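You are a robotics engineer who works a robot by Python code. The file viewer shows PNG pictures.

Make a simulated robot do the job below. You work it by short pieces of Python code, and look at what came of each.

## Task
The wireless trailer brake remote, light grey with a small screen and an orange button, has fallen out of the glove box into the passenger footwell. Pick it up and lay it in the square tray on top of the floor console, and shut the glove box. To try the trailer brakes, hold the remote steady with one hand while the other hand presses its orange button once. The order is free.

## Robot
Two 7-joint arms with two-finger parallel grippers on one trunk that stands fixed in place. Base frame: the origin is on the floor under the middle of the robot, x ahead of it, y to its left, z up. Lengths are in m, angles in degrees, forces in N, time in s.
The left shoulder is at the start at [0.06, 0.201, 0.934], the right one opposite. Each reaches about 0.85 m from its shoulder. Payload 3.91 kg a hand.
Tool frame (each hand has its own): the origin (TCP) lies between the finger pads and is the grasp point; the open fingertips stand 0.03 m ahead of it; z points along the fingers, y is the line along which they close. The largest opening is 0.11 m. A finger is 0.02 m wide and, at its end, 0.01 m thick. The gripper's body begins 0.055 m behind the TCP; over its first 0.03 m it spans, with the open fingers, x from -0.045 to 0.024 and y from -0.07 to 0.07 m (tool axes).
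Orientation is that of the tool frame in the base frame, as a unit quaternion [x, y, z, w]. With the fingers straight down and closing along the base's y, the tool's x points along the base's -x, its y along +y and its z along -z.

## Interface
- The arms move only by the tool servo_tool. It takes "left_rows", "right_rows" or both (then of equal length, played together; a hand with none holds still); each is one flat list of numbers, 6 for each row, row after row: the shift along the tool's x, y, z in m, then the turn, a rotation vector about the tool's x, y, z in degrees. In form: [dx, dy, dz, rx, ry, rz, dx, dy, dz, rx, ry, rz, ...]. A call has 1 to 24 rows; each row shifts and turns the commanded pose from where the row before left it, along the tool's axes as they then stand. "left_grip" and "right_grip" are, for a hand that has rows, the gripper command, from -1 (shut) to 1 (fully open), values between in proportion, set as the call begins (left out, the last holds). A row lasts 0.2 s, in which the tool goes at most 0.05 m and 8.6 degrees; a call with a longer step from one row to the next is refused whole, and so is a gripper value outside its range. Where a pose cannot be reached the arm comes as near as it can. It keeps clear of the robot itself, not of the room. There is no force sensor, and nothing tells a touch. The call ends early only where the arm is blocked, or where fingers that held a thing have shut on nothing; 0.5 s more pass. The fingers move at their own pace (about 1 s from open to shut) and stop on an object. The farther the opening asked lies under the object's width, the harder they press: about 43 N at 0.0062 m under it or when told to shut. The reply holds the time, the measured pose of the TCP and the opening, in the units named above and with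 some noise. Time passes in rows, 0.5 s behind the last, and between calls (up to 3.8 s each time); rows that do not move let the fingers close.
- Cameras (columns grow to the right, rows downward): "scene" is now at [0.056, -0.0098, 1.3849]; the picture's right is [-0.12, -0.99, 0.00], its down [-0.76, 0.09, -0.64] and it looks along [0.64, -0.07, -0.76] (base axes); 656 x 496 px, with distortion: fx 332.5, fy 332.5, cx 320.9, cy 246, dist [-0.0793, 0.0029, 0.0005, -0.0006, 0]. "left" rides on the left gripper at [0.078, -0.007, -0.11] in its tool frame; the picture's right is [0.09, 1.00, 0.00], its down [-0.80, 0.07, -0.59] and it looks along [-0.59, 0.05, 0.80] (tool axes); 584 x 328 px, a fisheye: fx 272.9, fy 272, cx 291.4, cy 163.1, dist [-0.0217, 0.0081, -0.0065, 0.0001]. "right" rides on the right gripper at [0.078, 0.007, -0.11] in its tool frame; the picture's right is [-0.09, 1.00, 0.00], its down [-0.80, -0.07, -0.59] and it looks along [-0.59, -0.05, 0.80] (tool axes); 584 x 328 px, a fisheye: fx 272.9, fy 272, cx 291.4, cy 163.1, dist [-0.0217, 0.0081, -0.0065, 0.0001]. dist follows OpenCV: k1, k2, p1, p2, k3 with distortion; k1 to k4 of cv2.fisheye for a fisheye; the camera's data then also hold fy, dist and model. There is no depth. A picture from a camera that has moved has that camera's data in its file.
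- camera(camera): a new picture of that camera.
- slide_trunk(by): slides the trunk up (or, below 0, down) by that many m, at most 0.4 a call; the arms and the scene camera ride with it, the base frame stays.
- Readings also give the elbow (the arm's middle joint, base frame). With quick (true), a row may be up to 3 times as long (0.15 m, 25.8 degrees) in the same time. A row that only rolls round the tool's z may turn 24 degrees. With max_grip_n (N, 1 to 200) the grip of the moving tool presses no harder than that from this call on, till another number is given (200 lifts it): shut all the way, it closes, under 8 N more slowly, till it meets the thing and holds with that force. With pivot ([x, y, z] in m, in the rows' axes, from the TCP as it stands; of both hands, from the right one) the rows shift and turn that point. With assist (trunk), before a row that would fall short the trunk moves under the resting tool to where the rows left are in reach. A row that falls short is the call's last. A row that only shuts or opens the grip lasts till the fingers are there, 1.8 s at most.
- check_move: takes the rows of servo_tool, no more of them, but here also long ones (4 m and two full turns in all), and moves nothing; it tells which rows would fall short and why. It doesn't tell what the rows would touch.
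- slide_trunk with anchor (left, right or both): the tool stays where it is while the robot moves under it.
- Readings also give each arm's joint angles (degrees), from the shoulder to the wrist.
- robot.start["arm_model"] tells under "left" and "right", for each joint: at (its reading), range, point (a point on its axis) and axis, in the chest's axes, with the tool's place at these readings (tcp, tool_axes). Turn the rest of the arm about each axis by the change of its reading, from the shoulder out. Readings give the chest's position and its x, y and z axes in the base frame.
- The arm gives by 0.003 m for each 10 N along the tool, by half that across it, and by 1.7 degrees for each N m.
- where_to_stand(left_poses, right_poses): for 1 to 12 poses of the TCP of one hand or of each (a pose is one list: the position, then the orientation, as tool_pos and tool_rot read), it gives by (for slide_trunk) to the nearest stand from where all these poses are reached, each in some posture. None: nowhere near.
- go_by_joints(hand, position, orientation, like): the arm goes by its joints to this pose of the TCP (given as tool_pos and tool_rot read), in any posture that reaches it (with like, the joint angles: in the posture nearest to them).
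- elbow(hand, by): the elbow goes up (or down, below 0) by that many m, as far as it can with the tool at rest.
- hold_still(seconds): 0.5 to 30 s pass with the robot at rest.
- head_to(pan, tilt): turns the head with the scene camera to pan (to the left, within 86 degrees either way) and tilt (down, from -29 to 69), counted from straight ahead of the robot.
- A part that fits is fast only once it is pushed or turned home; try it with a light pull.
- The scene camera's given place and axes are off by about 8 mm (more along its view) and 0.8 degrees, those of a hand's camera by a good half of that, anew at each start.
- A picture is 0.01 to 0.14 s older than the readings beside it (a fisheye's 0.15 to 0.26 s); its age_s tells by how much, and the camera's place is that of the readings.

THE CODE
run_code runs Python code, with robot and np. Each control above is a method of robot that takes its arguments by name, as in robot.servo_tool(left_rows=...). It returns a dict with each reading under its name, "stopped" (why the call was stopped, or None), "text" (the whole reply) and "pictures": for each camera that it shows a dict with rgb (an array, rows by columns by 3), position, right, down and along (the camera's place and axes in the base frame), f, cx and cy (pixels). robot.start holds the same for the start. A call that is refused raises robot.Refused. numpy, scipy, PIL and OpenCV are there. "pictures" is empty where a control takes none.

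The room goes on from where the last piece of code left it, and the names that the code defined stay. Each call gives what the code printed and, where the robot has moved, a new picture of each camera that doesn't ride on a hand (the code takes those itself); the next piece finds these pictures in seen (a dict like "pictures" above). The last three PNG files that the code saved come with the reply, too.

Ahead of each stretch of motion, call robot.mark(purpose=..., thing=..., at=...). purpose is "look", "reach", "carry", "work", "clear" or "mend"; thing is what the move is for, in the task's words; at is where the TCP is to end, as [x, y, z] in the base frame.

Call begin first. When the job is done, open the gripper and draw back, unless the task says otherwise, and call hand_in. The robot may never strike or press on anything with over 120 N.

Request:
begin()

```text
The code runs in /workdir/runs/start0.
t: 0.0
left_tool_pos: [0.4784, 0.1873, 0.9996]
left_tool_rot: [0.0, 1.0, 0.0, 0.0]
left_gripper_width: 0.1102
left_joint angles: [-13.7, 21.6, 0.8, 80.2, -19.8, 83.8, 17.6]
left_elbow: [0.1797, 0.2794, 1.2407]
right_tool_pos: [0.4672, -0.2332, 0.9617]
right_tool_rot: [0.0, 1.0, 0.0, -0.001]
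right_gripper_width: 0.1101
right_joint angles: [-19.1, 19.5, -15.8, 87.8, -15.3, 75.3, 8.2]
right_elbow: [0.1679, -0.2778, 1.2451]
trunk travel left (down, up): [-0.378, 0.212]
chest position: [0.0015, -0.0009, 0.9338]
chest axes: [[1.0, 0.0, -0.0018], [0.0, 1.0, 0.0001], [0.0018, -0.0001, 1.0]]
head pan, tilt: [-6.7, 49.8]
at 0 s; pictures: scene
```

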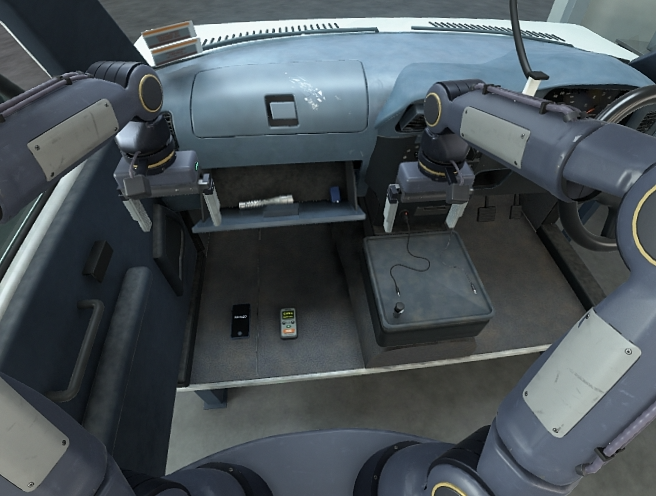

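```python
from PIL import Image
import cv2, json
print(robot.start.keys())
print(robot.start['arm_model'])
P={}
for c in ['scene','left','right']:
    r=robot.camera(camera=c); p=r['pictures'][c]; P[c]=p
    print(c,{k:v for k,v in p.items() if k!='rgb'})
    im=Image.fromarray(p['rgb']); im.resize((im.width*2,im.height*2),Image.LANCZOS).save(c+'0.png')
print(r['text'])
```

```text
dict_keys(['stopped', 'text', 't', 'left_tool_pos', 'left_tool_rot', 'left_gripper_width', 'left_joint angles', 'left_elbow', 'right_tool_pos', 'right_tool_rot', 'right_gripper_width', 'right_joint angles', 'right_elbow', 'trunk travel left (down, up)', 'chest position', 'chest axes', 'head pan, tilt', 'pictures', 'arm_model'])
{'left': {'at': [-13.74, 21.58, 0.77, 80.2, -19.81, 83.77, 17.6], 'range': [[-129.0, 129.0], [-84.0, 118.0], [-147.0, 147.0], [2.0, 152.0], [-164.0, 164.0], [-115.0, 115.0], [-172.0, 172.0]], 'point': [[0.0586, 0.1463, -0.1509], [0.0583, 0.2015, 0.0003], [0.0943, 0.2255, 0.092], [0.1785, 0.2815, 0.3059], [0.2731, 0.2515, 0.2954], [0.4742, 0.1878, 0.2729], [0.4744, 0.1878, 0.2029]], 'axis': [[-0.0017, 0.343, 0.9394], [0.2381, 0.9125, -0.3327], [-0.3556, -0.2369, -0.9042], [0.2502, 0.9079, -0.3363], [-0.9479, 0.3004, 0.1059], [0.3022, 0.9532, 0.0009], [-0.0029, 0.0, 1.0]], 'slides': [False, False, False, False, False, False, False], 'tcp': [0.4748, 0.1878, 0.0679], 'tool_axes': [[-1.0, -0.0001, -0.0029], [-0.0001, 1.0, 0.0], [0.0029, 0.0, -1.0]]}, 'right': {'at': [-19.07, 19.54, -15.84, 87.77, -15.26, 75.3, 8.16], 'range': [[-129.0, 129.0], [-84.0, 118.0], [-147.0, 147.0], [2.0, 152.0], [-164.0, 164.0], [-115.0, 115.0], [-172.0, 172.0]], 'point': [[0.0586, -0.1462, -0.1508], [0.0583, -0.2013, 0.0003], [0.0902, -0.2237, 0.094], [0.1645, -0.2759, 0.3124], [0.2602, -0.2621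, 0.2874], [0.4635, -0.233, 0.2341], [0.4637, -0.233, 0.1641]], 'axis': [[0.0017, 0.3428, -0.9394], [-0.3272, 0.8879, 0.3234], [0.3144, -0.2205, 0.9234], [-0.0716, 0.9644, 0.2547], [0.9581, 0.1374, -0.2512], [-0.142, 0.9899, -0.0001], [0.0026, 0.0003, -1.0]], 'slides': [False, False, False, False, False, False, False], 'tcp': [0.464, -0.2329, 0.0291], 'tool_axes': [[-1.0, 0.0, -0.0026], [0.0, 1.0, 0.0003], [0.0026, 0.0003, -1.0]]}}
scene {'position': array([ 0.056 , -0.0098,  1.3849]), 'right': array([-1.160e-01, -9.933e-01,  2.000e-04]), 'down': array([-0.7593,  0.0886, -0.6447]), 'along': array([ 0.6403, -0.0749, -0.7645]), 'f': 332.5, 'cx': 320.9, 'cy': 246.0, 'fy': 332.5, 'dist': array([-0.0793,  0.0029,  0.0005, -0.0006,  0.    ]), 'model': 'radial', 'age_s': 0.02}
left {'position': array([0.401 , 0.1806, 1.1098]), 'right': array([-8.93e-02,  9.96e-01, -1.00e-04]), 'down': array([0.8015, 0.0719, 0.5938]), 'along': array([ 0.5914,  0.0528, -0.8047]), 'f': 272.9, 'cx': 291.4, 'cy': 163.1, 'fy': 272.0, 'dist': array([-0.0217,  0.0081, -0.0065,  0.0001]), 'model': 'fisheye', 'age_s': 0.17}
right {'position': array([ 0.3896, -0.2267,  1.0736]), 'right': array([ 8.760e-02,  9.961e-01, -4.000e-04]), 'down': array([ 0.8017, -0.0702,  0.5936]), 'along': array([ 0.5912, -0.0523, -0.8047]), 'f': 272.9, 'cx': 291.4, 'cy': 163.1, 'fy': 272.0, 'dist': array([-0.0217,  0.0081, -0.0065,  0.0001]), 'model': 'fisheye', 'age_s': 0.217}
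taken
at 0 s; pictures: scene0.png, left0.png, right0.png
```

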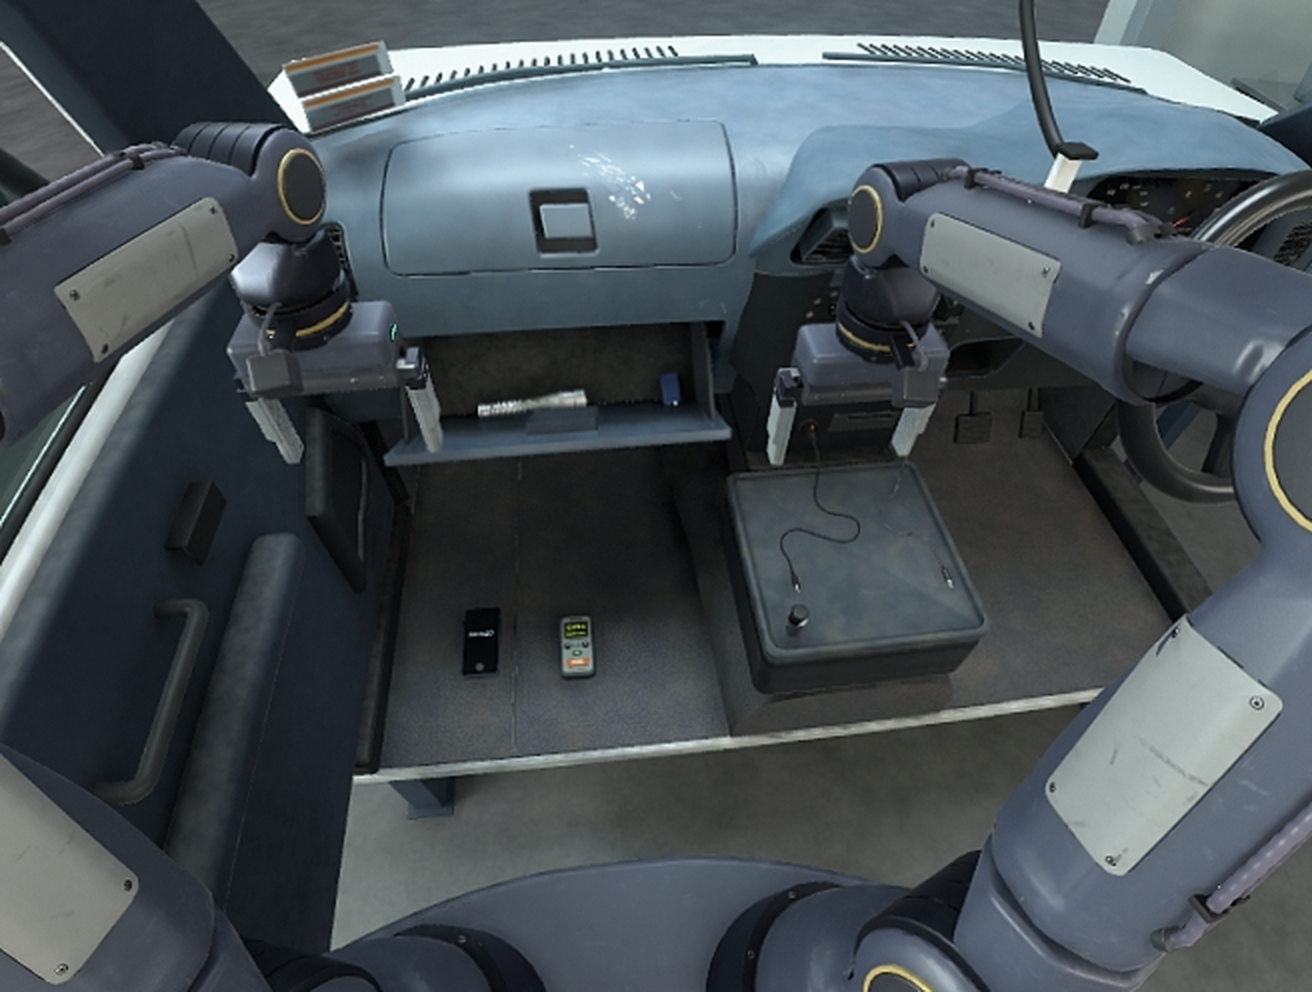

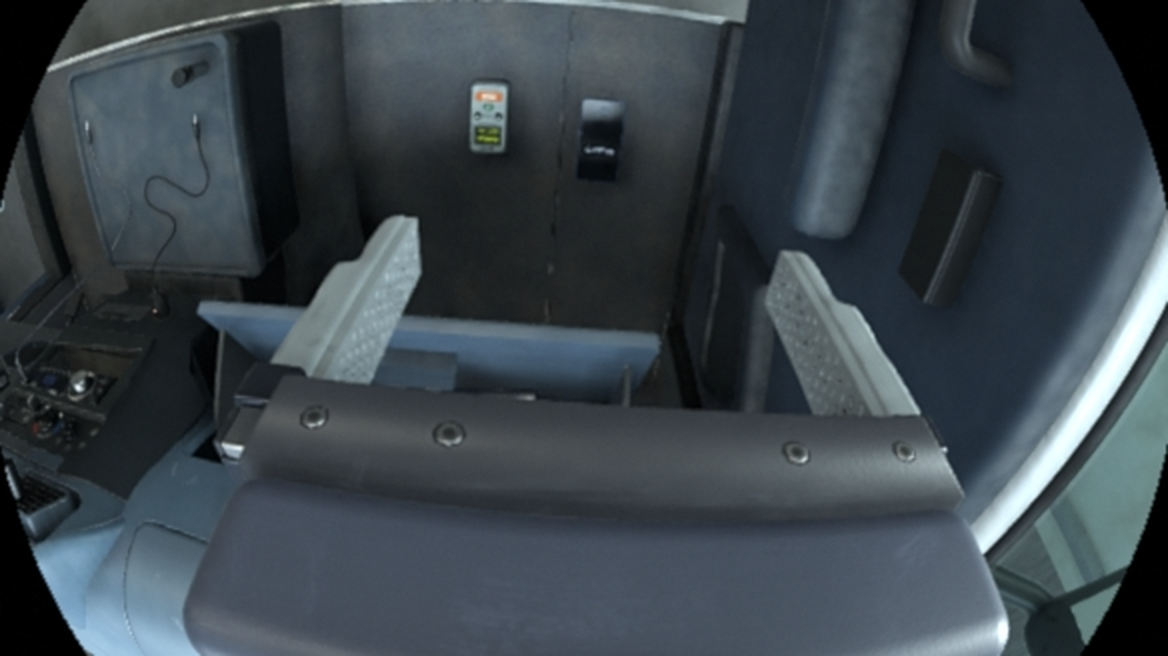

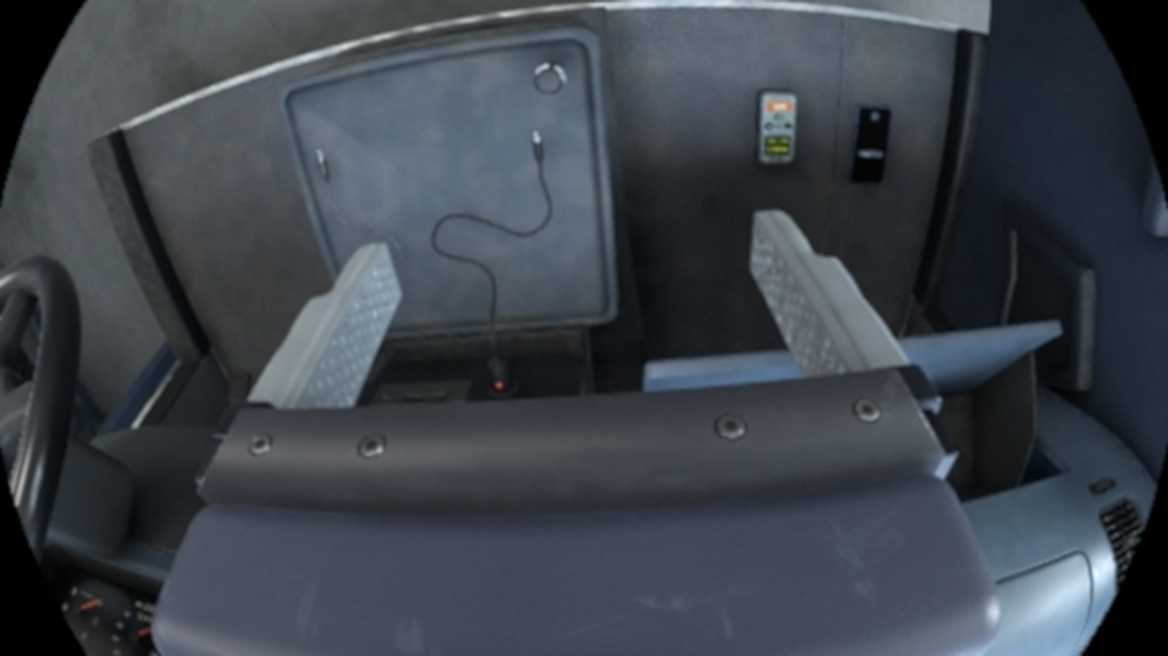

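```python
from scipy.spatial.transform import Rotation as Rot
def Kof(p): return np.array([[p['f'],0,p['cx']],[0,p['fy'],p['cy']],[0,0,1.]])
def Rof(p): return np.stack([p['right'],p['down'],p['along']],1)
def ray(p,uv):
    uv=np.array(uv,float).reshape(1,1,2)
    if p['model']=='fisheye': n=cv2.fisheye.undistortPoints(uv,Kof(p),np.array(p['dist'],float).reshape(4,1)).ravel()
    else: n=cv2.undistortPoints(uv,Kof(p),np.array(p['dist'],float)).ravel()
    d=Rof(p)@np.array([n[0],n[1],1.]); return np.array(p['position']),d/np.linalg.norm(d)
def proj(p,X):
    X=np.atleast_2d(X); c=(X-p['position'])@Rof(p)
    if p['model']=='fisheye': u,_=cv2.fisheye.projectPoints(c.reshape(-1,1,3),np.zeros(3),np.zeros(3),Kof(p),np.array(p['dist'],float).reshape(4,1))
    else: u,_=cv2.projectPoints(c.reshape(-1,1,3),np.zeros(3),np.zeros(3),Kof(p),np.array(p['dist'],float))
    return u.reshape(-1,2)
def tri(*obs):
    A=np.zeros((3,3));b=np.zeros(3);L=[]
    for p,uv in obs:
        o,d=ray(p,uv);M=np.eye(3)-np.outer(d,d);A+=M;b+=M@o;L.append((o,M))
    X=np.linalg.solve(A,b); return X.round(4),[round(float(np.linalg.norm(M@(X-o))),4) for o,M in L]
def onz(p,uv,z):
    o,d=ray(p,uv); return (o+d*(z-o[2])/d[2]).round(4)
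def crop(p,box,s,name,gamma=1.0,step=10):
    x0,y0,x1,y1=box
    a=p['rgb'][y0:y1,x0:x1]
    a=(255*(a/255.)**gamma).astype(np.uint8)
    a=cv2.resize(a,None,fx=s,fy=s,interpolation=cv2.INTER_CUBIC)
    for x in range((x0//step+1)*step,x1,step):
        X=int((x-x0+.5)*s); cv2.line(a,(X,0),(X,8),(255,255,0),1); cv2.putText(a,str(x),(X-12,20),0,0.38,(255,255,0),1)
    for y in range((y0//step+1)*step,y1,step):
        Y=int((y-y0+.5)*s); cv2.line(a,(0,Y),(8,Y),(255,255,0),1); cv2.putText(a,str(y),(10,Y+4),0,0.38,(255,255,0),1)
    Image.fromarray(a).save(name)
crop(P['scene'],(170,140,390,360),5,'a.png',0.7)
crop(P['left'],(20,0,350,230),4,'b.png',0.8)
crop(P['right'],(130,0,560,260),3,'c.png',0.8,20)
```

```text
at 0 s; pictures: a.png, b.png, c.png
```

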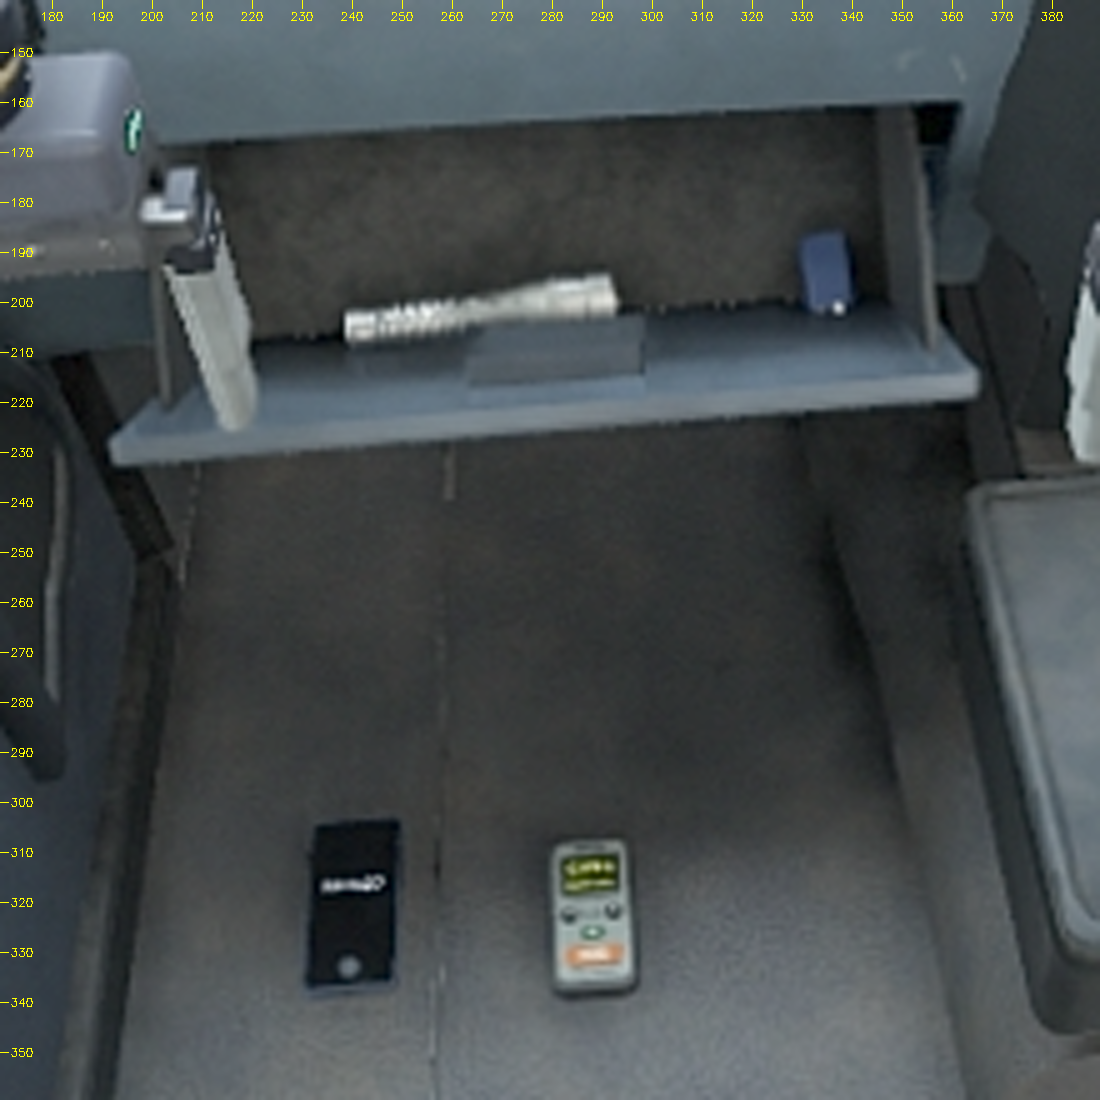

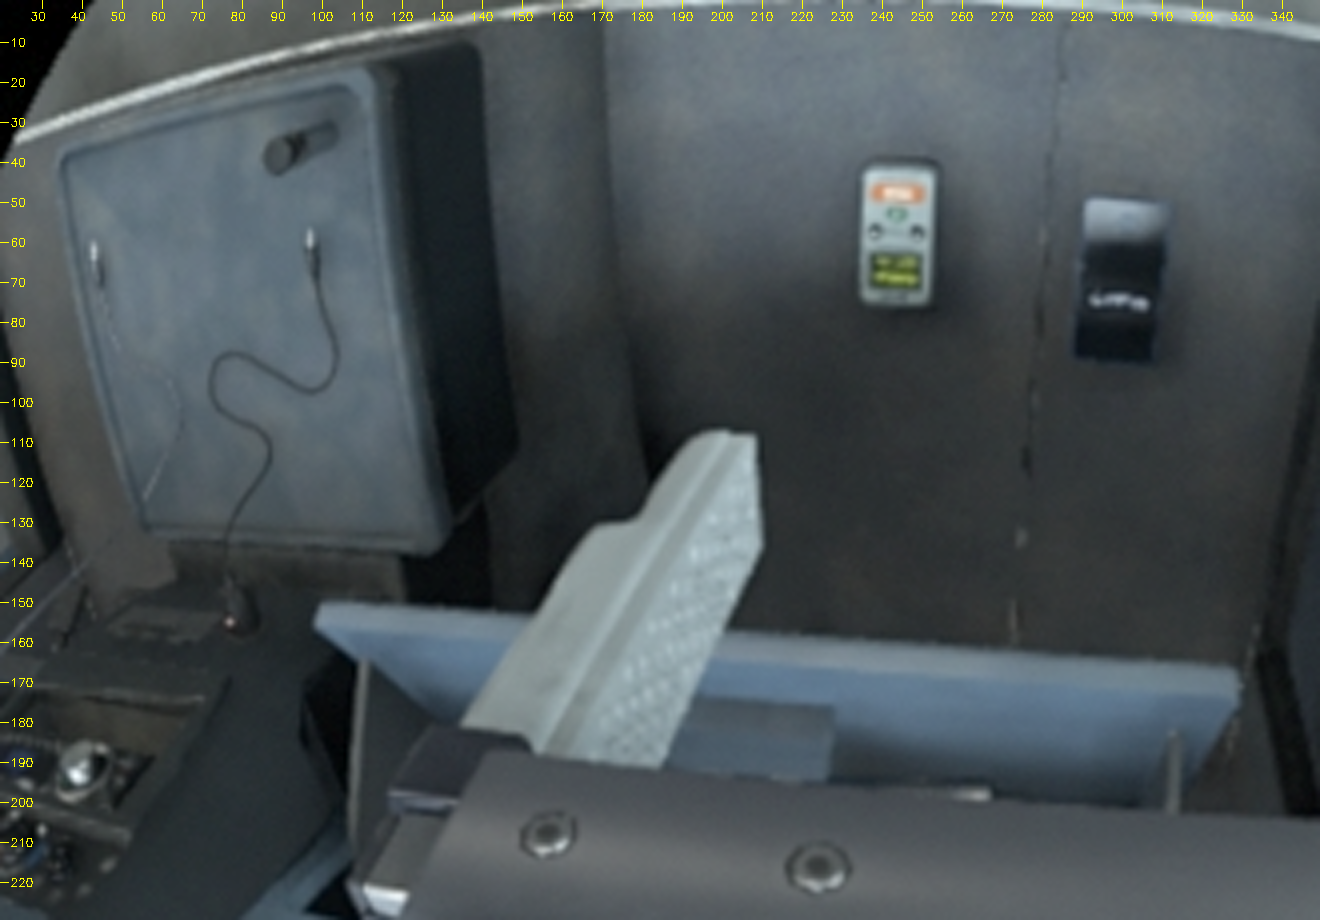

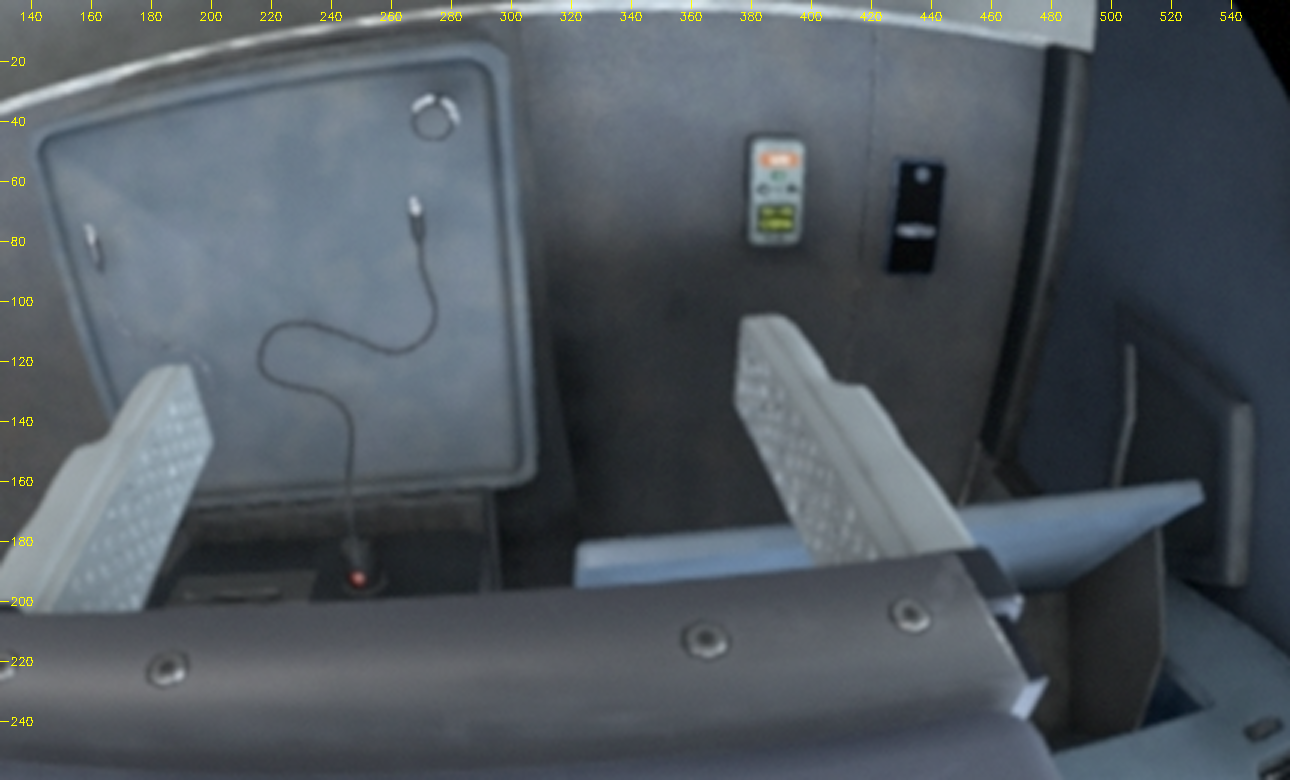

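```python
S,L,R=P['scene'],P['left'],P['right']
pts={
'button':[(S,(288.3,330.3)),(L,(244,47.5)),(R,(389.3,52.8))],
'screen':[(S,(287.6,314.6)),(L,(243.3,67)),(R,(388,72.3))],
'phonetext':[(S,(240.3,316.3)),(L,(299.3,74.6)),(R,(434.7,76.5))],
'lid L':[(S,(192,232)),(L,(329.5,167)),(R,(529.5,160.3))],
'lid R':[(S,(365,218.5)),(L,(99,150.8)),(R,(322,181))],
'led':[(S,(405.5,213)),(L,(77,155)),(R,(249,192))],
'plug':[(S,(397.8,292)),(L,(97,59)),(R,(267.8,68))],
'plug2':[(S,(474.5,290)),(L,(43,62)),(R,(159.5,77))],
'trayFL':[(S,(364,237)),(L,(128,137)),(R,(307,160))],
'knobtop':[(S,(399,305.5)),(L,(89.5,38.5)),(R,(274,38.5))],
}
for k,v in pts.items(): print(k,tri(*v), tri(*v[1:]))
crop(S,(340,190,520,380),6,'a.png',0.7)
crop(L,(225,30,265,85),16,'b.png',1)
crop(S,(150,40,400,240),5,'c.png',0.7)
```

```text
button (array([0.5835, 0.0483, 0.2998]), [0.0086, 0.0067, 0.0047]) (array([0.5837, 0.0523, 0.2837]), [0.0009, 0.0009])
screen (array([0.6474, 0.0476, 0.2967]), [0.0088, 0.0065, 0.0048]) (array([0.6485, 0.0516, 0.2815]), [0.001, 0.001])
phonetext (array([0.6629, 0.2214, 0.2886]), [0.0096, 0.0074, 0.0061]) (array([0.6652, 0.2296, 0.2684]), [0.0014, 0.0014])
lid L (array([0.6839, 0.2685, 0.7317]), [0.0076, 0.0048, 0.0043]) (array([0.6849, 0.2742, 0.7253]), [0.001, 0.001])
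lid R (array([ 0.6958, -0.2042,  0.7178]), [0.007, 0.0036, 0.0037]) (array([ 0.6945, -0.2008,  0.7164]), [0.0003, 0.0003])
led (array([ 0.7615, -0.3524,  0.6588]), [0.0078, 0.0049, 0.0042]) (array([ 0.7583, -0.3473,  0.6592]), [0.002, 0.002])
plug (array([ 0.5387, -0.2869,  0.5586]), [0.0091, 0.0062, 0.0035]) (array([ 0.5377, -0.2866,  0.55  ]), [0.0001, 0.0001])
plug2 (array([ 0.5236, -0.5253,  0.5476]), [0.0079, 0.0053, 0.0028]) (array([ 0.5226, -0.5284,  0.5391]), [0.0004, 0.0004])
trayFL (array([ 0.7572, -0.2272,  0.5668]), [0.0088, 0.0054, 0.004]) (array([ 0.7559, -0.2231,  0.5649]), [0.0014, 0.0014])
knobtop (array([ 0.4742, -0.2654,  0.6007]), [0.0072, 0.0044, 0.0043]) (array([ 0.473 , -0.2644,  0.5948]), [0.0018, 0.0018])
at 0 s; pictures: a.png, b.png, c.png
```

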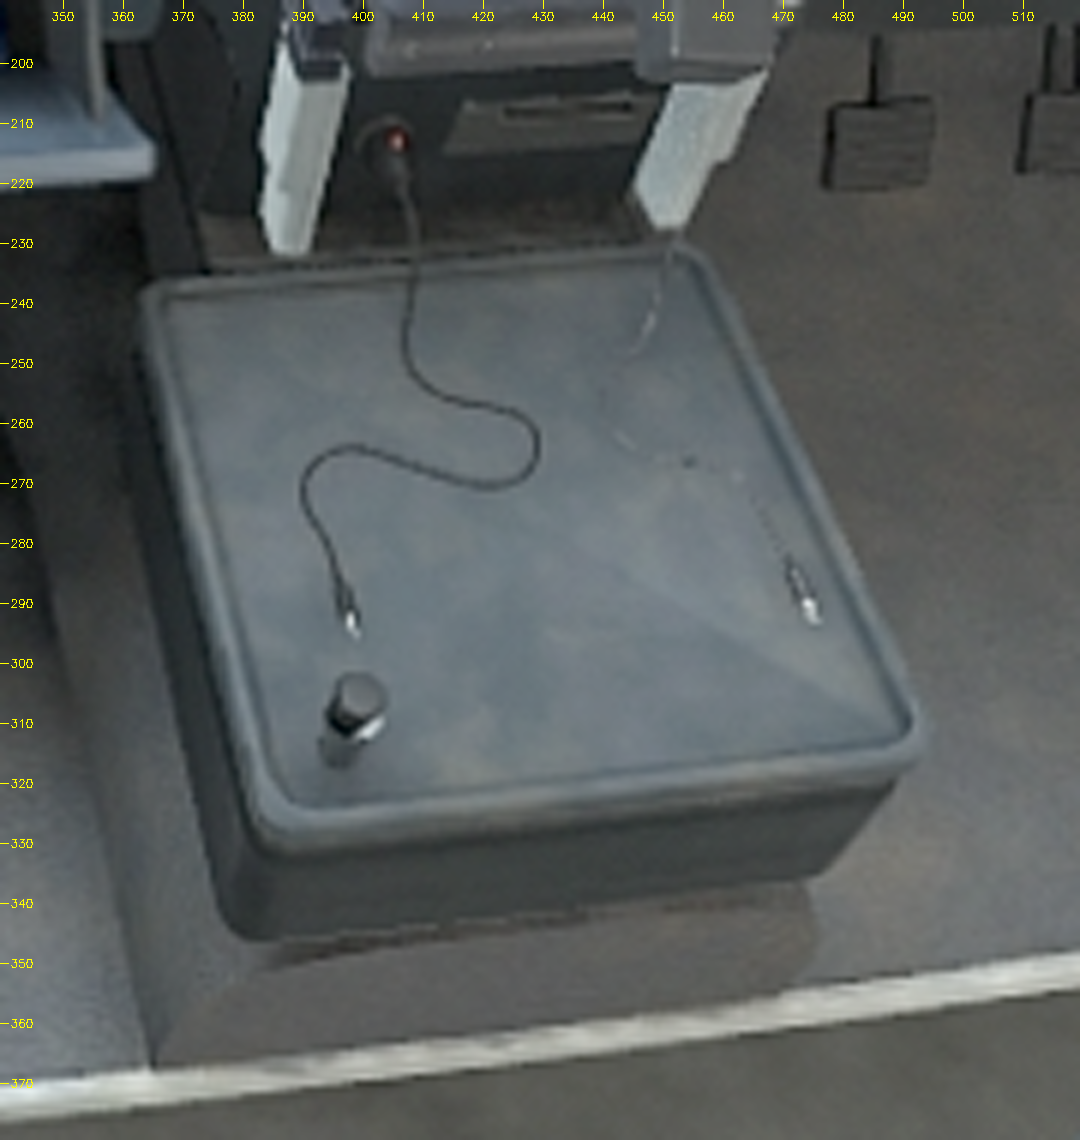

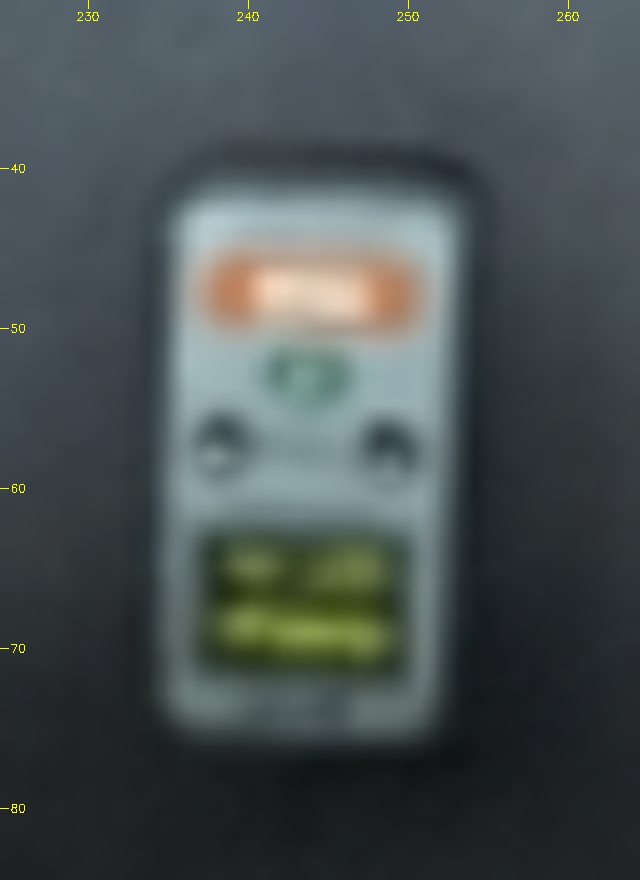

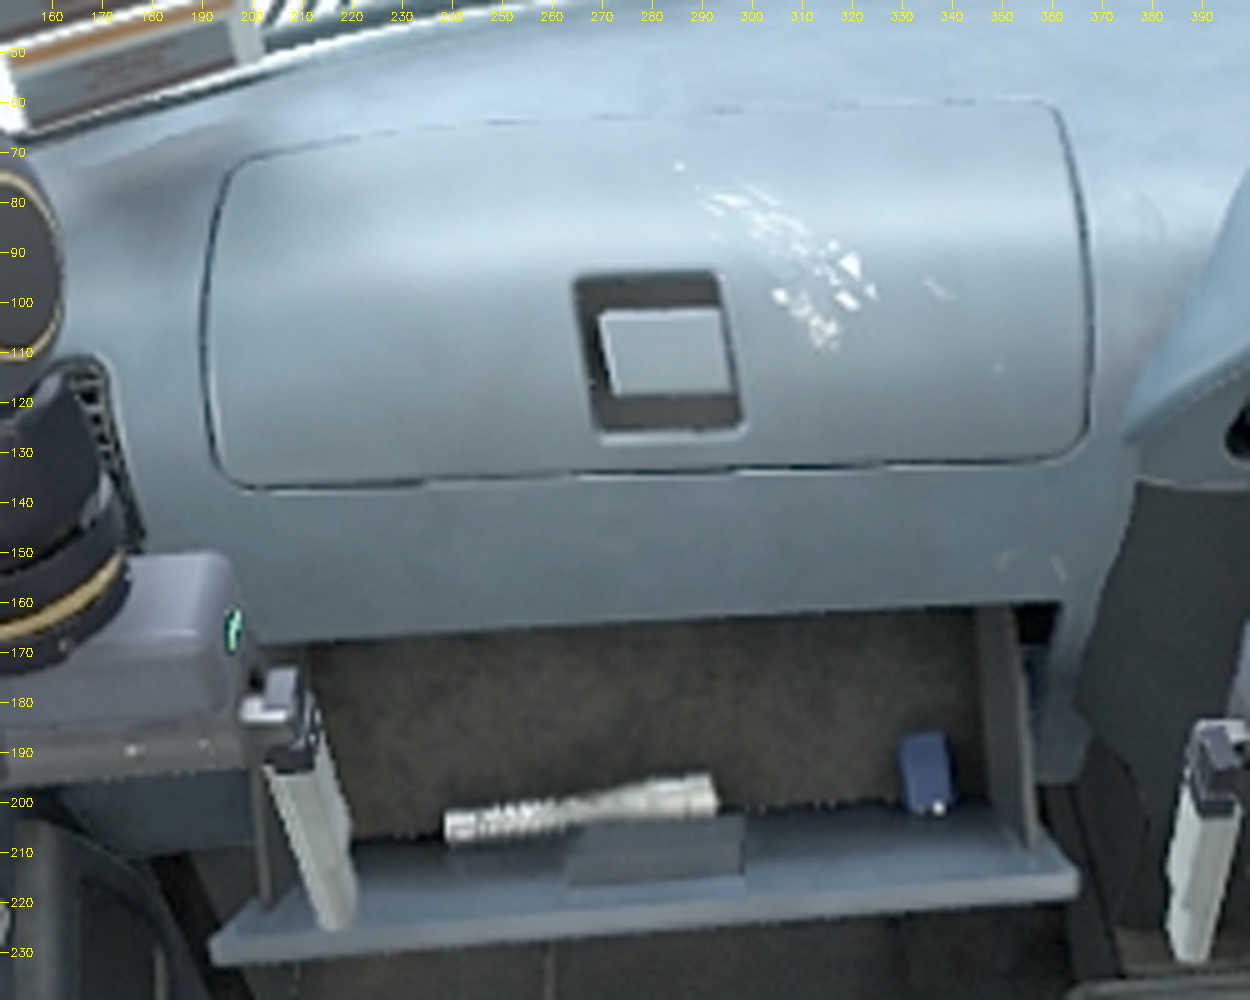

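```python
crop(L,(30,135,160,328),6,'a.png',0.6)
crop(R,(450,140,584,328),6,'b.png',0.6)
crop(S,(320,120,400,230),10,'c.png',0.6)
def Rm(z,x):
    z=np.array(z,float);z/=np.linalg.norm(z);x=np.array(x,float);x-=z*(x@z);x/=np.linalg.norm(x)
    return Rot.from_matrix(np.stack([x,np.cross(z,x),z],1))
for tilt in [0,5,10,15]:
  for x in [0.625,0.645]:
    t=np.radians(tilt)
    q=Rm([np.sin(t),0,-np.cos(t)],[1,0,0]).as_quat()
    r=robot.where_to_stand(right_poses=[[x,0.05,0.292]+list(q)])
    print(tilt,x,r['text'])
```

```text
0 0.625 by: None
0 0.645 by: None
5 0.625 by: None
5 0.645 by: None
10 0.625 by: -0.3
10 0.645 by: None
15 0.625 by: -0.3
15 0.645 by: -0.3
at 0 s; pictures: scene, a.png, b.png, c.png
```

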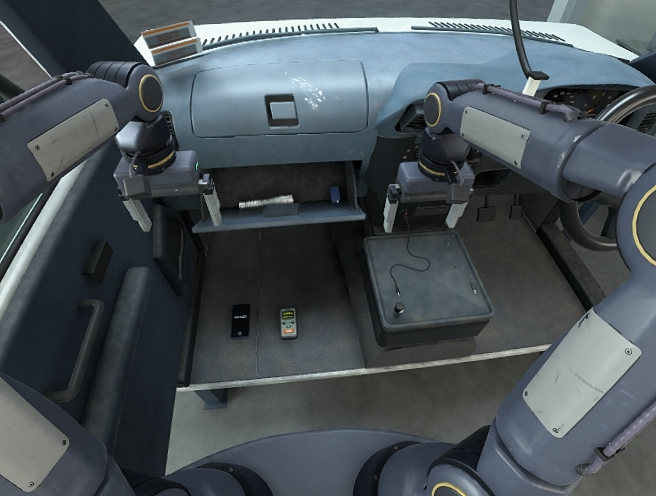

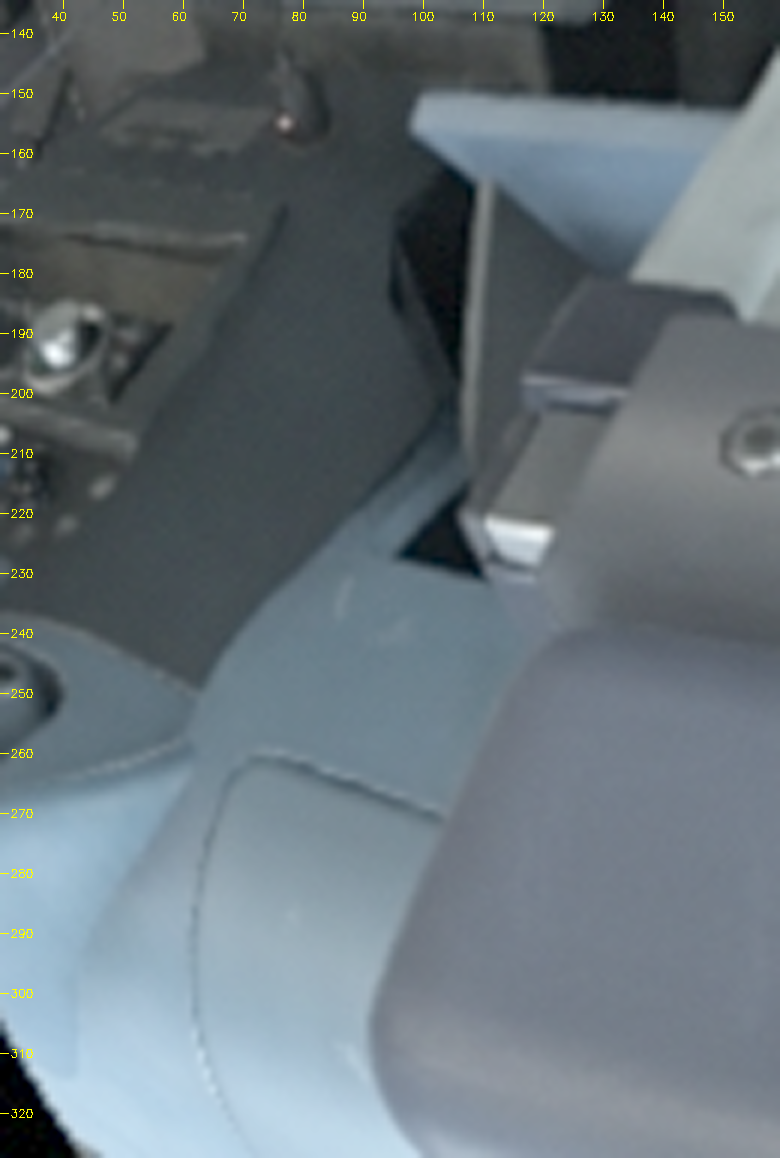

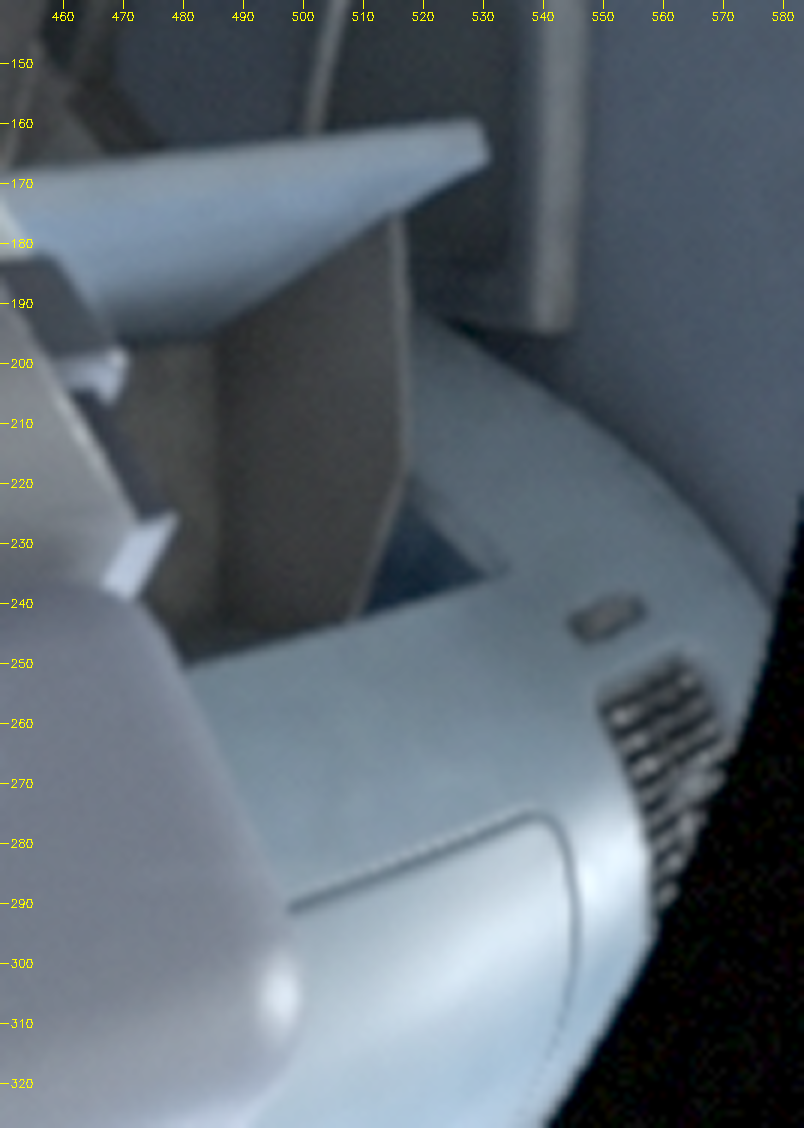

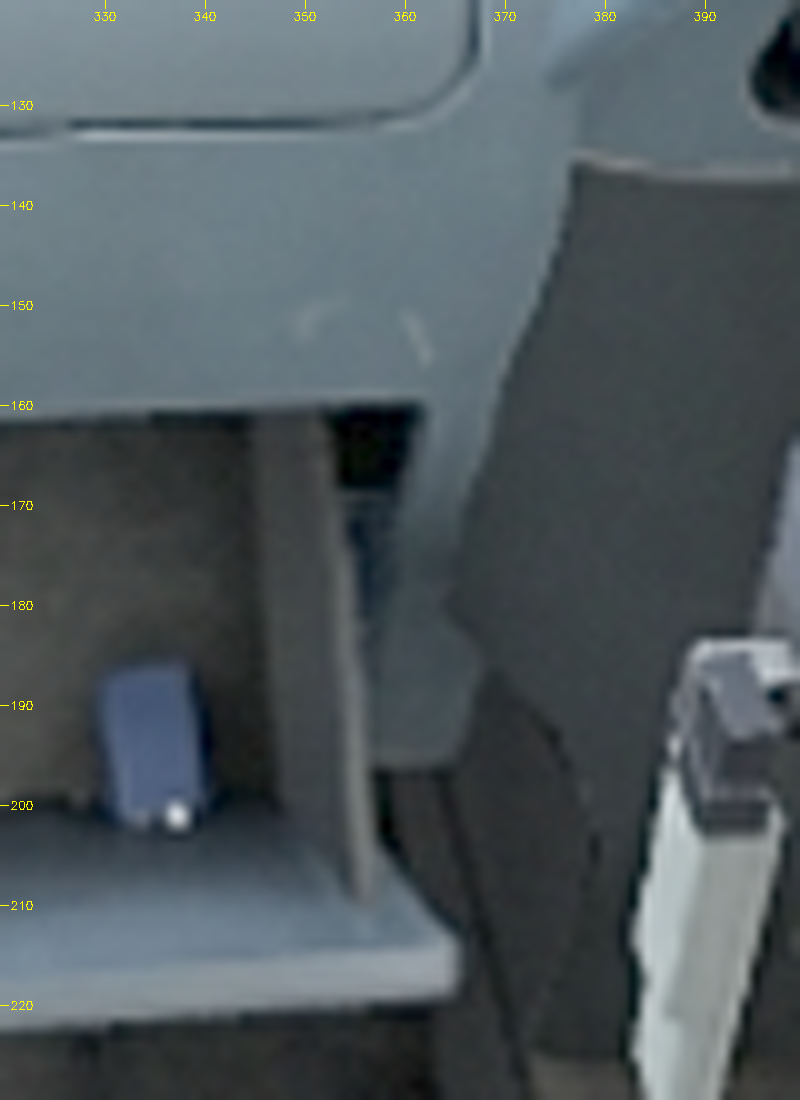

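```python
from scipy.optimize import least_squares
for c in P: P[c]['cam']=c
def corr(p,e):
    q=dict(p); Rr=Rof(p); U,_,V=np.linalg.svd(Rr); Rr=U@V
    q['position']=p['position']+Rr@e[:3]; R2=Rr@Rot.from_rotvec(e[3:]).as_matrix()
    q['right'],q['down'],q['along']=R2[:,0],R2[:,1],R2[:,2]; return q
CAMS=['scene','left','right']; E={c:np.zeros(6) for c in CAMS}
def BA(pts,extra=None,sig=0.6):
    ks=list(pts); X0=np.concatenate([tri(*pts[k])[0] for k in ks])
    pri=np.concatenate([np.array([.004,.004,.007]+[np.radians(.5)]*3)*s for s in (1,.55,.55)])
    def f(v):
        e={c:v[6*i:6*i+6] for i,c in enumerate(CAMS)}; r=[v[:18]/pri]; X={k:v[18+3*i:21+3*i] for i,k in enumerate(ks)}
        cache={}
        for k in ks:
            for p,uv in pts[k]:
                if id(p) not in cache: cache[id(p)]=corr(p,e[p['cam']])
                r.append((proj(cache[id(p)],X[k])[0]-uv)/sig)
        if extra: r.append(extra(e,X))
        return np.concatenate(r)
    s=least_squares(f,np.r_[np.zeros(18),X0],loss='soft_l1',f_scale=2,x_scale=0.01)
    for i,c in enumerate(CAMS): E[c]=s.x[6*i:6*i+6]; print(c,(E[c][:3]*1000).round(1),np.degrees(E[c][3:]).round(2))
    print('rms',np.sqrt(np.mean(s.fun[18:]**2))*sig)
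    return {k:s.x[18+3*i:21+3*i].round(4) for i,k in enumerate(ks)}
def C(p): return corr(p,E[p['cam']])
pts['openTR']=[(S,(362,159.7)),(L,(95,227.5))]
pts['scr']=[(S,(361.3,153)),(L,(86.5,234))]
pts['lidRin']=[(S,(365.3,213.7)),(L,(97.7,156))]
pts['lidLin']=[(S,(191.6,227.5)),(R,(531,166))]
pts['wallR']=[(S,(355.7,209.7)),(L,(110.5,164.5))]
pts['wallL']=[(S,(202.8,221)),(L,(313,182)),(R,(515.5,175))]
pts['upL']=[(S,(194.5,135.3)),(R,(541.5,275.7))]
pts['upR']=[(S,(364.6,129.6)),(L,(70,261.3))]
X=BA(pts)
for k in X: print(k,X[k])
def ony(p,uv,y):
    o,d=ray(p,uv); return (o+d*(y-o[1])/d[1]).round(4)
yl=X['lid L'][1]; yr=X['lid R'][1]
print('open TL',ony(C(R),(534.5,234.5),yl))
print('bin bottom L',ony(C(R),(485,196),X['wallL'][1]-.003),'bin bottom R',ony(C(S),(347,200.5),X['wallR'][1]+.003))
print('dash bottom',ony(C(S),(358,196),yr))
for uv in [(235,41.5),(253.3,41.5),(251.7,76),(234.5,75.5)]: print(onz(C(L),uv,X['button'][2]))
AM=robot.start['arm_model']
def FK(h,q,chest=np.array([0.0015,-0.0009,0.9338])):
    m=AM[h]; Rr=np.eye(3); t=np.zeros(3); ps=[]
    for i in range(7):
        p=np.array(m['point'][i]); a=np.array(m['axis'][i]); a=a/np.linalg.norm(a)
        ps.append(Rr@p+t+chest)
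        Ri=Rot.from_rotvec(a*np.radians(q[i]-m['at'][i])).as_matrix()
        t=Rr@(p-Ri@p)+t; Rr=Rr@Ri
    return Rr@np.array(m['tcp'])+t+chest, Rr@np.array(m['tool_axes']).T, np.array(ps)
print(FK('left',robot.start['left_joint angles']))
```

```text
scene [-2.7  0.8  1. ] [-0.41 -0.25 -0.35]
left [-0.3 -0.  -3. ] [-0.04 -0.2  -0.13]
right [-0.4  0.2  2.4] [-0.    0.12  0.23]
rms 0.22339341605786509
button [0.5819 0.0499 0.2966]
screen [0.6458 0.0493 0.2939]
phonetext [0.6628 0.2248 0.2811]
lid L [0.6857 0.2727 0.7264]
lid R [ 0.6911 -0.201   0.7215]
led [ 0.7524 -0.3447  0.6673]
plug [ 0.5354 -0.2834  0.563 ]
plug2 [ 0.5186 -0.5142  0.5593]
trayFL [ 0.7513 -0.2231  0.5726]
knobtop [ 0.4715 -0.2622  0.6052]
openTR [ 0.8215 -0.2074  0.8244]
scr [ 0.7976 -0.1975  0.8625]
lidRin [ 0.6992 -0.2023  0.7305]
lidLin [0.6926 0.2721 0.7374]
wallR [ 0.7259 -0.1805  0.7221]
wallL [0.7281 0.2491 0.7214]
upL [0.7981 0.2208 0.9462]
upR [ 0.7926 -0.1981  0.9365]
open TL [0.8029 0.2727 0.8435]
bin bottom L [0.8516 0.2461 0.6563] bin bottom R [ 0.8379 -0.1775  0.6558]
dash bottom [ 0.7955 -0.201   0.7104]
[0.5632 0.0218 0.2966]
[0.5613 0.0774 0.2966]
[0.6738 0.0768 0.2966]
[0.6747 0.0219 0.2966]
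(array([0.47621715, 0.18693313, 1.00152045]), array([[-1.00000236e+00, -1.85223371e-04,  1.91452938e-03],
       [-1.85437380e-04,  9.99999982e-01, -1.11488346e-04],
       [-1.91450869e-03, -1.11552696e-04, -1.00000237e+00]]), array([[0.0601    , 0.1454    , 0.7829    ],
       [0.0598    , 0.20059998, 0.93410001],
       [0.09583821, 0.22461192, 1.02578187],
       [0.18012731, 0.28063985, 1.23963946],
       [0.27472473, 0.25064502, 1.22910155],
       [0.47581917, 0.18695599, 1.20652094],
       [0.47595019, 0.18694818, 1.13652077]]))
at 0 s; pictures: none, as the robot has not moved
```

```python
def IK(h,pos,Rt,q0,dz=0,w=0.0005,margin=3):
    rg=np.array(AM[h]['range']); ch=np.array([0.0015,-0.0009,0.9338+dz]); q0=np.clip(np.array(q0,float),rg[:,0]+margin+.01,rg[:,1]-margin-.01)
    def f(q):
        p,Rr,_=FK(h,q,ch)
        return np.r_[(p-pos)*10,Rot.from_matrix(Rr@Rt.as_matrix().T).as_rotvec()*3,(q-q0)*w]
    s=least_squares(f,q0,bounds=(rg[:,0]+margin,rg[:,1]-margin))
    p,Rr,ps=FK(h,s.x,ch)
    return s.x.round(1),round(np.linalg.norm(p-pos),4),round(np.degrees(np.linalg.norm(s.fun[3:6])/3),1),ps
qR=robot.start['right_joint angles']; qL=robot.start['left_joint angles']
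for j4 in [2,10,20,30,40,60]:
    q=list(qR);q[3]=j4;ps=FK('right',q)[2];print(j4,np.linalg.norm(ps[5]-ps[1]))
for tilt in [5,10,15,20]:
  for x in [0.625,0.64]:
    t=np.radians(tilt)
    for j7 in (-150,150):
        q0=list(qR);q0[6]=j7
        q,e,a,ps=IK('right',np.array([x,0.05,0.30]),Rm([np.sin(t),0,-np.cos(t)],[1,0,0]),q0,-0.33,w=0.0002)
        print(tilt,x,q,e,a,'elbow',ps[3].round(3),'wr',ps[5].round(3))
for tilt in [8,10,12,14]:
  for x in [0.625,0.635,0.645]:
    t=np.radians(tilt)
    q=Rm([np.sin(t),0,-np.cos(t)],[1,0,0]).as_quat()
    q2=Rm([np.sin(t),0,-np.cos(t)],[-1,0,0]).as_quat()
    print(tilt,x,robot.where_to_stand(right_poses=[[x,0.05,0.303]+list(q)])['text'],robot.where_to_stand(right_poses=[[x,0.05,0.303]+list(q2)])['text'])
crop(S,(370,70,500,240),7,'a.png',0.7)
crop(S,(90,50,240,240),6,'b.png',0.7)
```

```text
2 0.6499560269995024
10 0.6475877376462379
20 0.6402007058152139
30 0.6279496400156822
40 0.6109282751117403
60 0.5631315061454213
5 0.625 [ -23.2   88.3   -8.4   40.1  -14.6   55.7 -149.5] 0.0 0.0 elbow [ 0.37  -0.081  0.66 ] wr [0.607 0.05  0.504]
5 0.625 [-45.9 109.1 -89.8  54.7  89.9  69.4 169. ] 0.0235 5.5 elbow [0.282 0.051 0.579] wr [0.584 0.02  0.505]
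5 0.64 [ -22.2   91.5   -8.5   32.4  -13.8   59.8 -151.3] 0.0 0.0 elbow [ 0.373 -0.079  0.64 ] wr [0.622 0.05  0.504]
5 0.64 [-43.7 108.8 -90.4  51.9  89.9  69.1 169. ] 0.028 6.4 elbow [0.291 0.043 0.578] wr [0.593 0.015 0.505]
10 0.625 [ -24.8   85.6   -9.9   47.4  -17.    47.2 -146. ] 0.0 0.0 elbow [ 0.366 -0.078  0.678] wr [0.589 0.05  0.502]
10 0.625 [-48.2 109.3 -88.2  57.4  89.9  64.1 169. ] 0.0177 4.3 elbow [0.273 0.059 0.581] wr [0.572 0.026 0.502]
10 0.64 [ -23.8   88.2   -9.7   41.1  -16.3   50.6 -147.8] 0.0 0.0 elbow [ 0.369 -0.078  0.662] wr [0.604 0.05  0.502]
10 0.64 [-45.9 109.  -88.8  54.5  89.9  63.9 169. ] 0.0217 5.2 elbow [0.282 0.051 0.58 ] wr [0.583 0.021 0.502]
15 0.625 [ -26.9   83.8  -12.2   53.5  -19.3   39.2 -141.9] 0.0 0.0 elbow [ 0.359 -0.072  0.691] wr [0.572 0.05  0.498]
15 0.625 [-50.5 109.4 -86.2  60.1  89.8  58.4 169. ] 0.0125 3.2 elbow [0.263 0.067 0.583] wr [0.561 0.032 0.498]
15 0.64 [ -25.6   85.9  -11.7   48.   -18.8   42.2 -143.8] 0.0 0.0 elbow [ 0.364 -0.074  0.678] wr [0.587 0.05  0.498]
15 0.64 [-48.1 109.2 -87.1  57.1  89.9  58.4 169. ] 0.016 4.0 elbow [0.273 0.059 0.581] wr [0.572 0.027 0.497]
20 0.625 [ -29.7   82.8  -15.8   58.7  -21.1   31.6 -137.3] 0.0 0.0 elbow [ 0.351 -0.061  0.701] wr [0.555 0.05  0.493]
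20 0.625 [-52.8 109.6 -84.   62.6  89.8  52.4 169. ] 0.0078 2.1 elbow [0.253 0.075 0.585] wr [0.548 0.038 0.492]
20 0.64 [ -28.    84.5  -14.8   53.8  -20.9   34.3 -139.2] 0.0 0.0 elbow [ 0.357 -0.065  0.689] wr [0.57  0.05  0.493]
20 0.64 [-50.3 109.4 -85.   59.7  89.8  52.6 169. ] 0.011 2.9 elbow [0.263 0.067 0.583] wr [0.56  0.033 0.492]
8 0.625 by: -0.3 by: -0.3
8 0.635 by: -0.3 by: -0.3
8 0.645 by: None by: None
10 0.625 by: -0.3 by: -0.3
10 0.635 by: -0.3 by: -0.3
10 0.645 by: None by: None
12 0.625 by: -0.3 by: -0.3
12 0.635 by: -0.3 by: -0.3
12 0.645 by: -0.3 by: -0.3
14 0.625 by: -0.3 by: -0.3
14 0.635 by: -0.3 by: -0.3
14 0.645 by: -0.3 by: -0.3
at 0 s; pictures: scene, a.png, b.png
```

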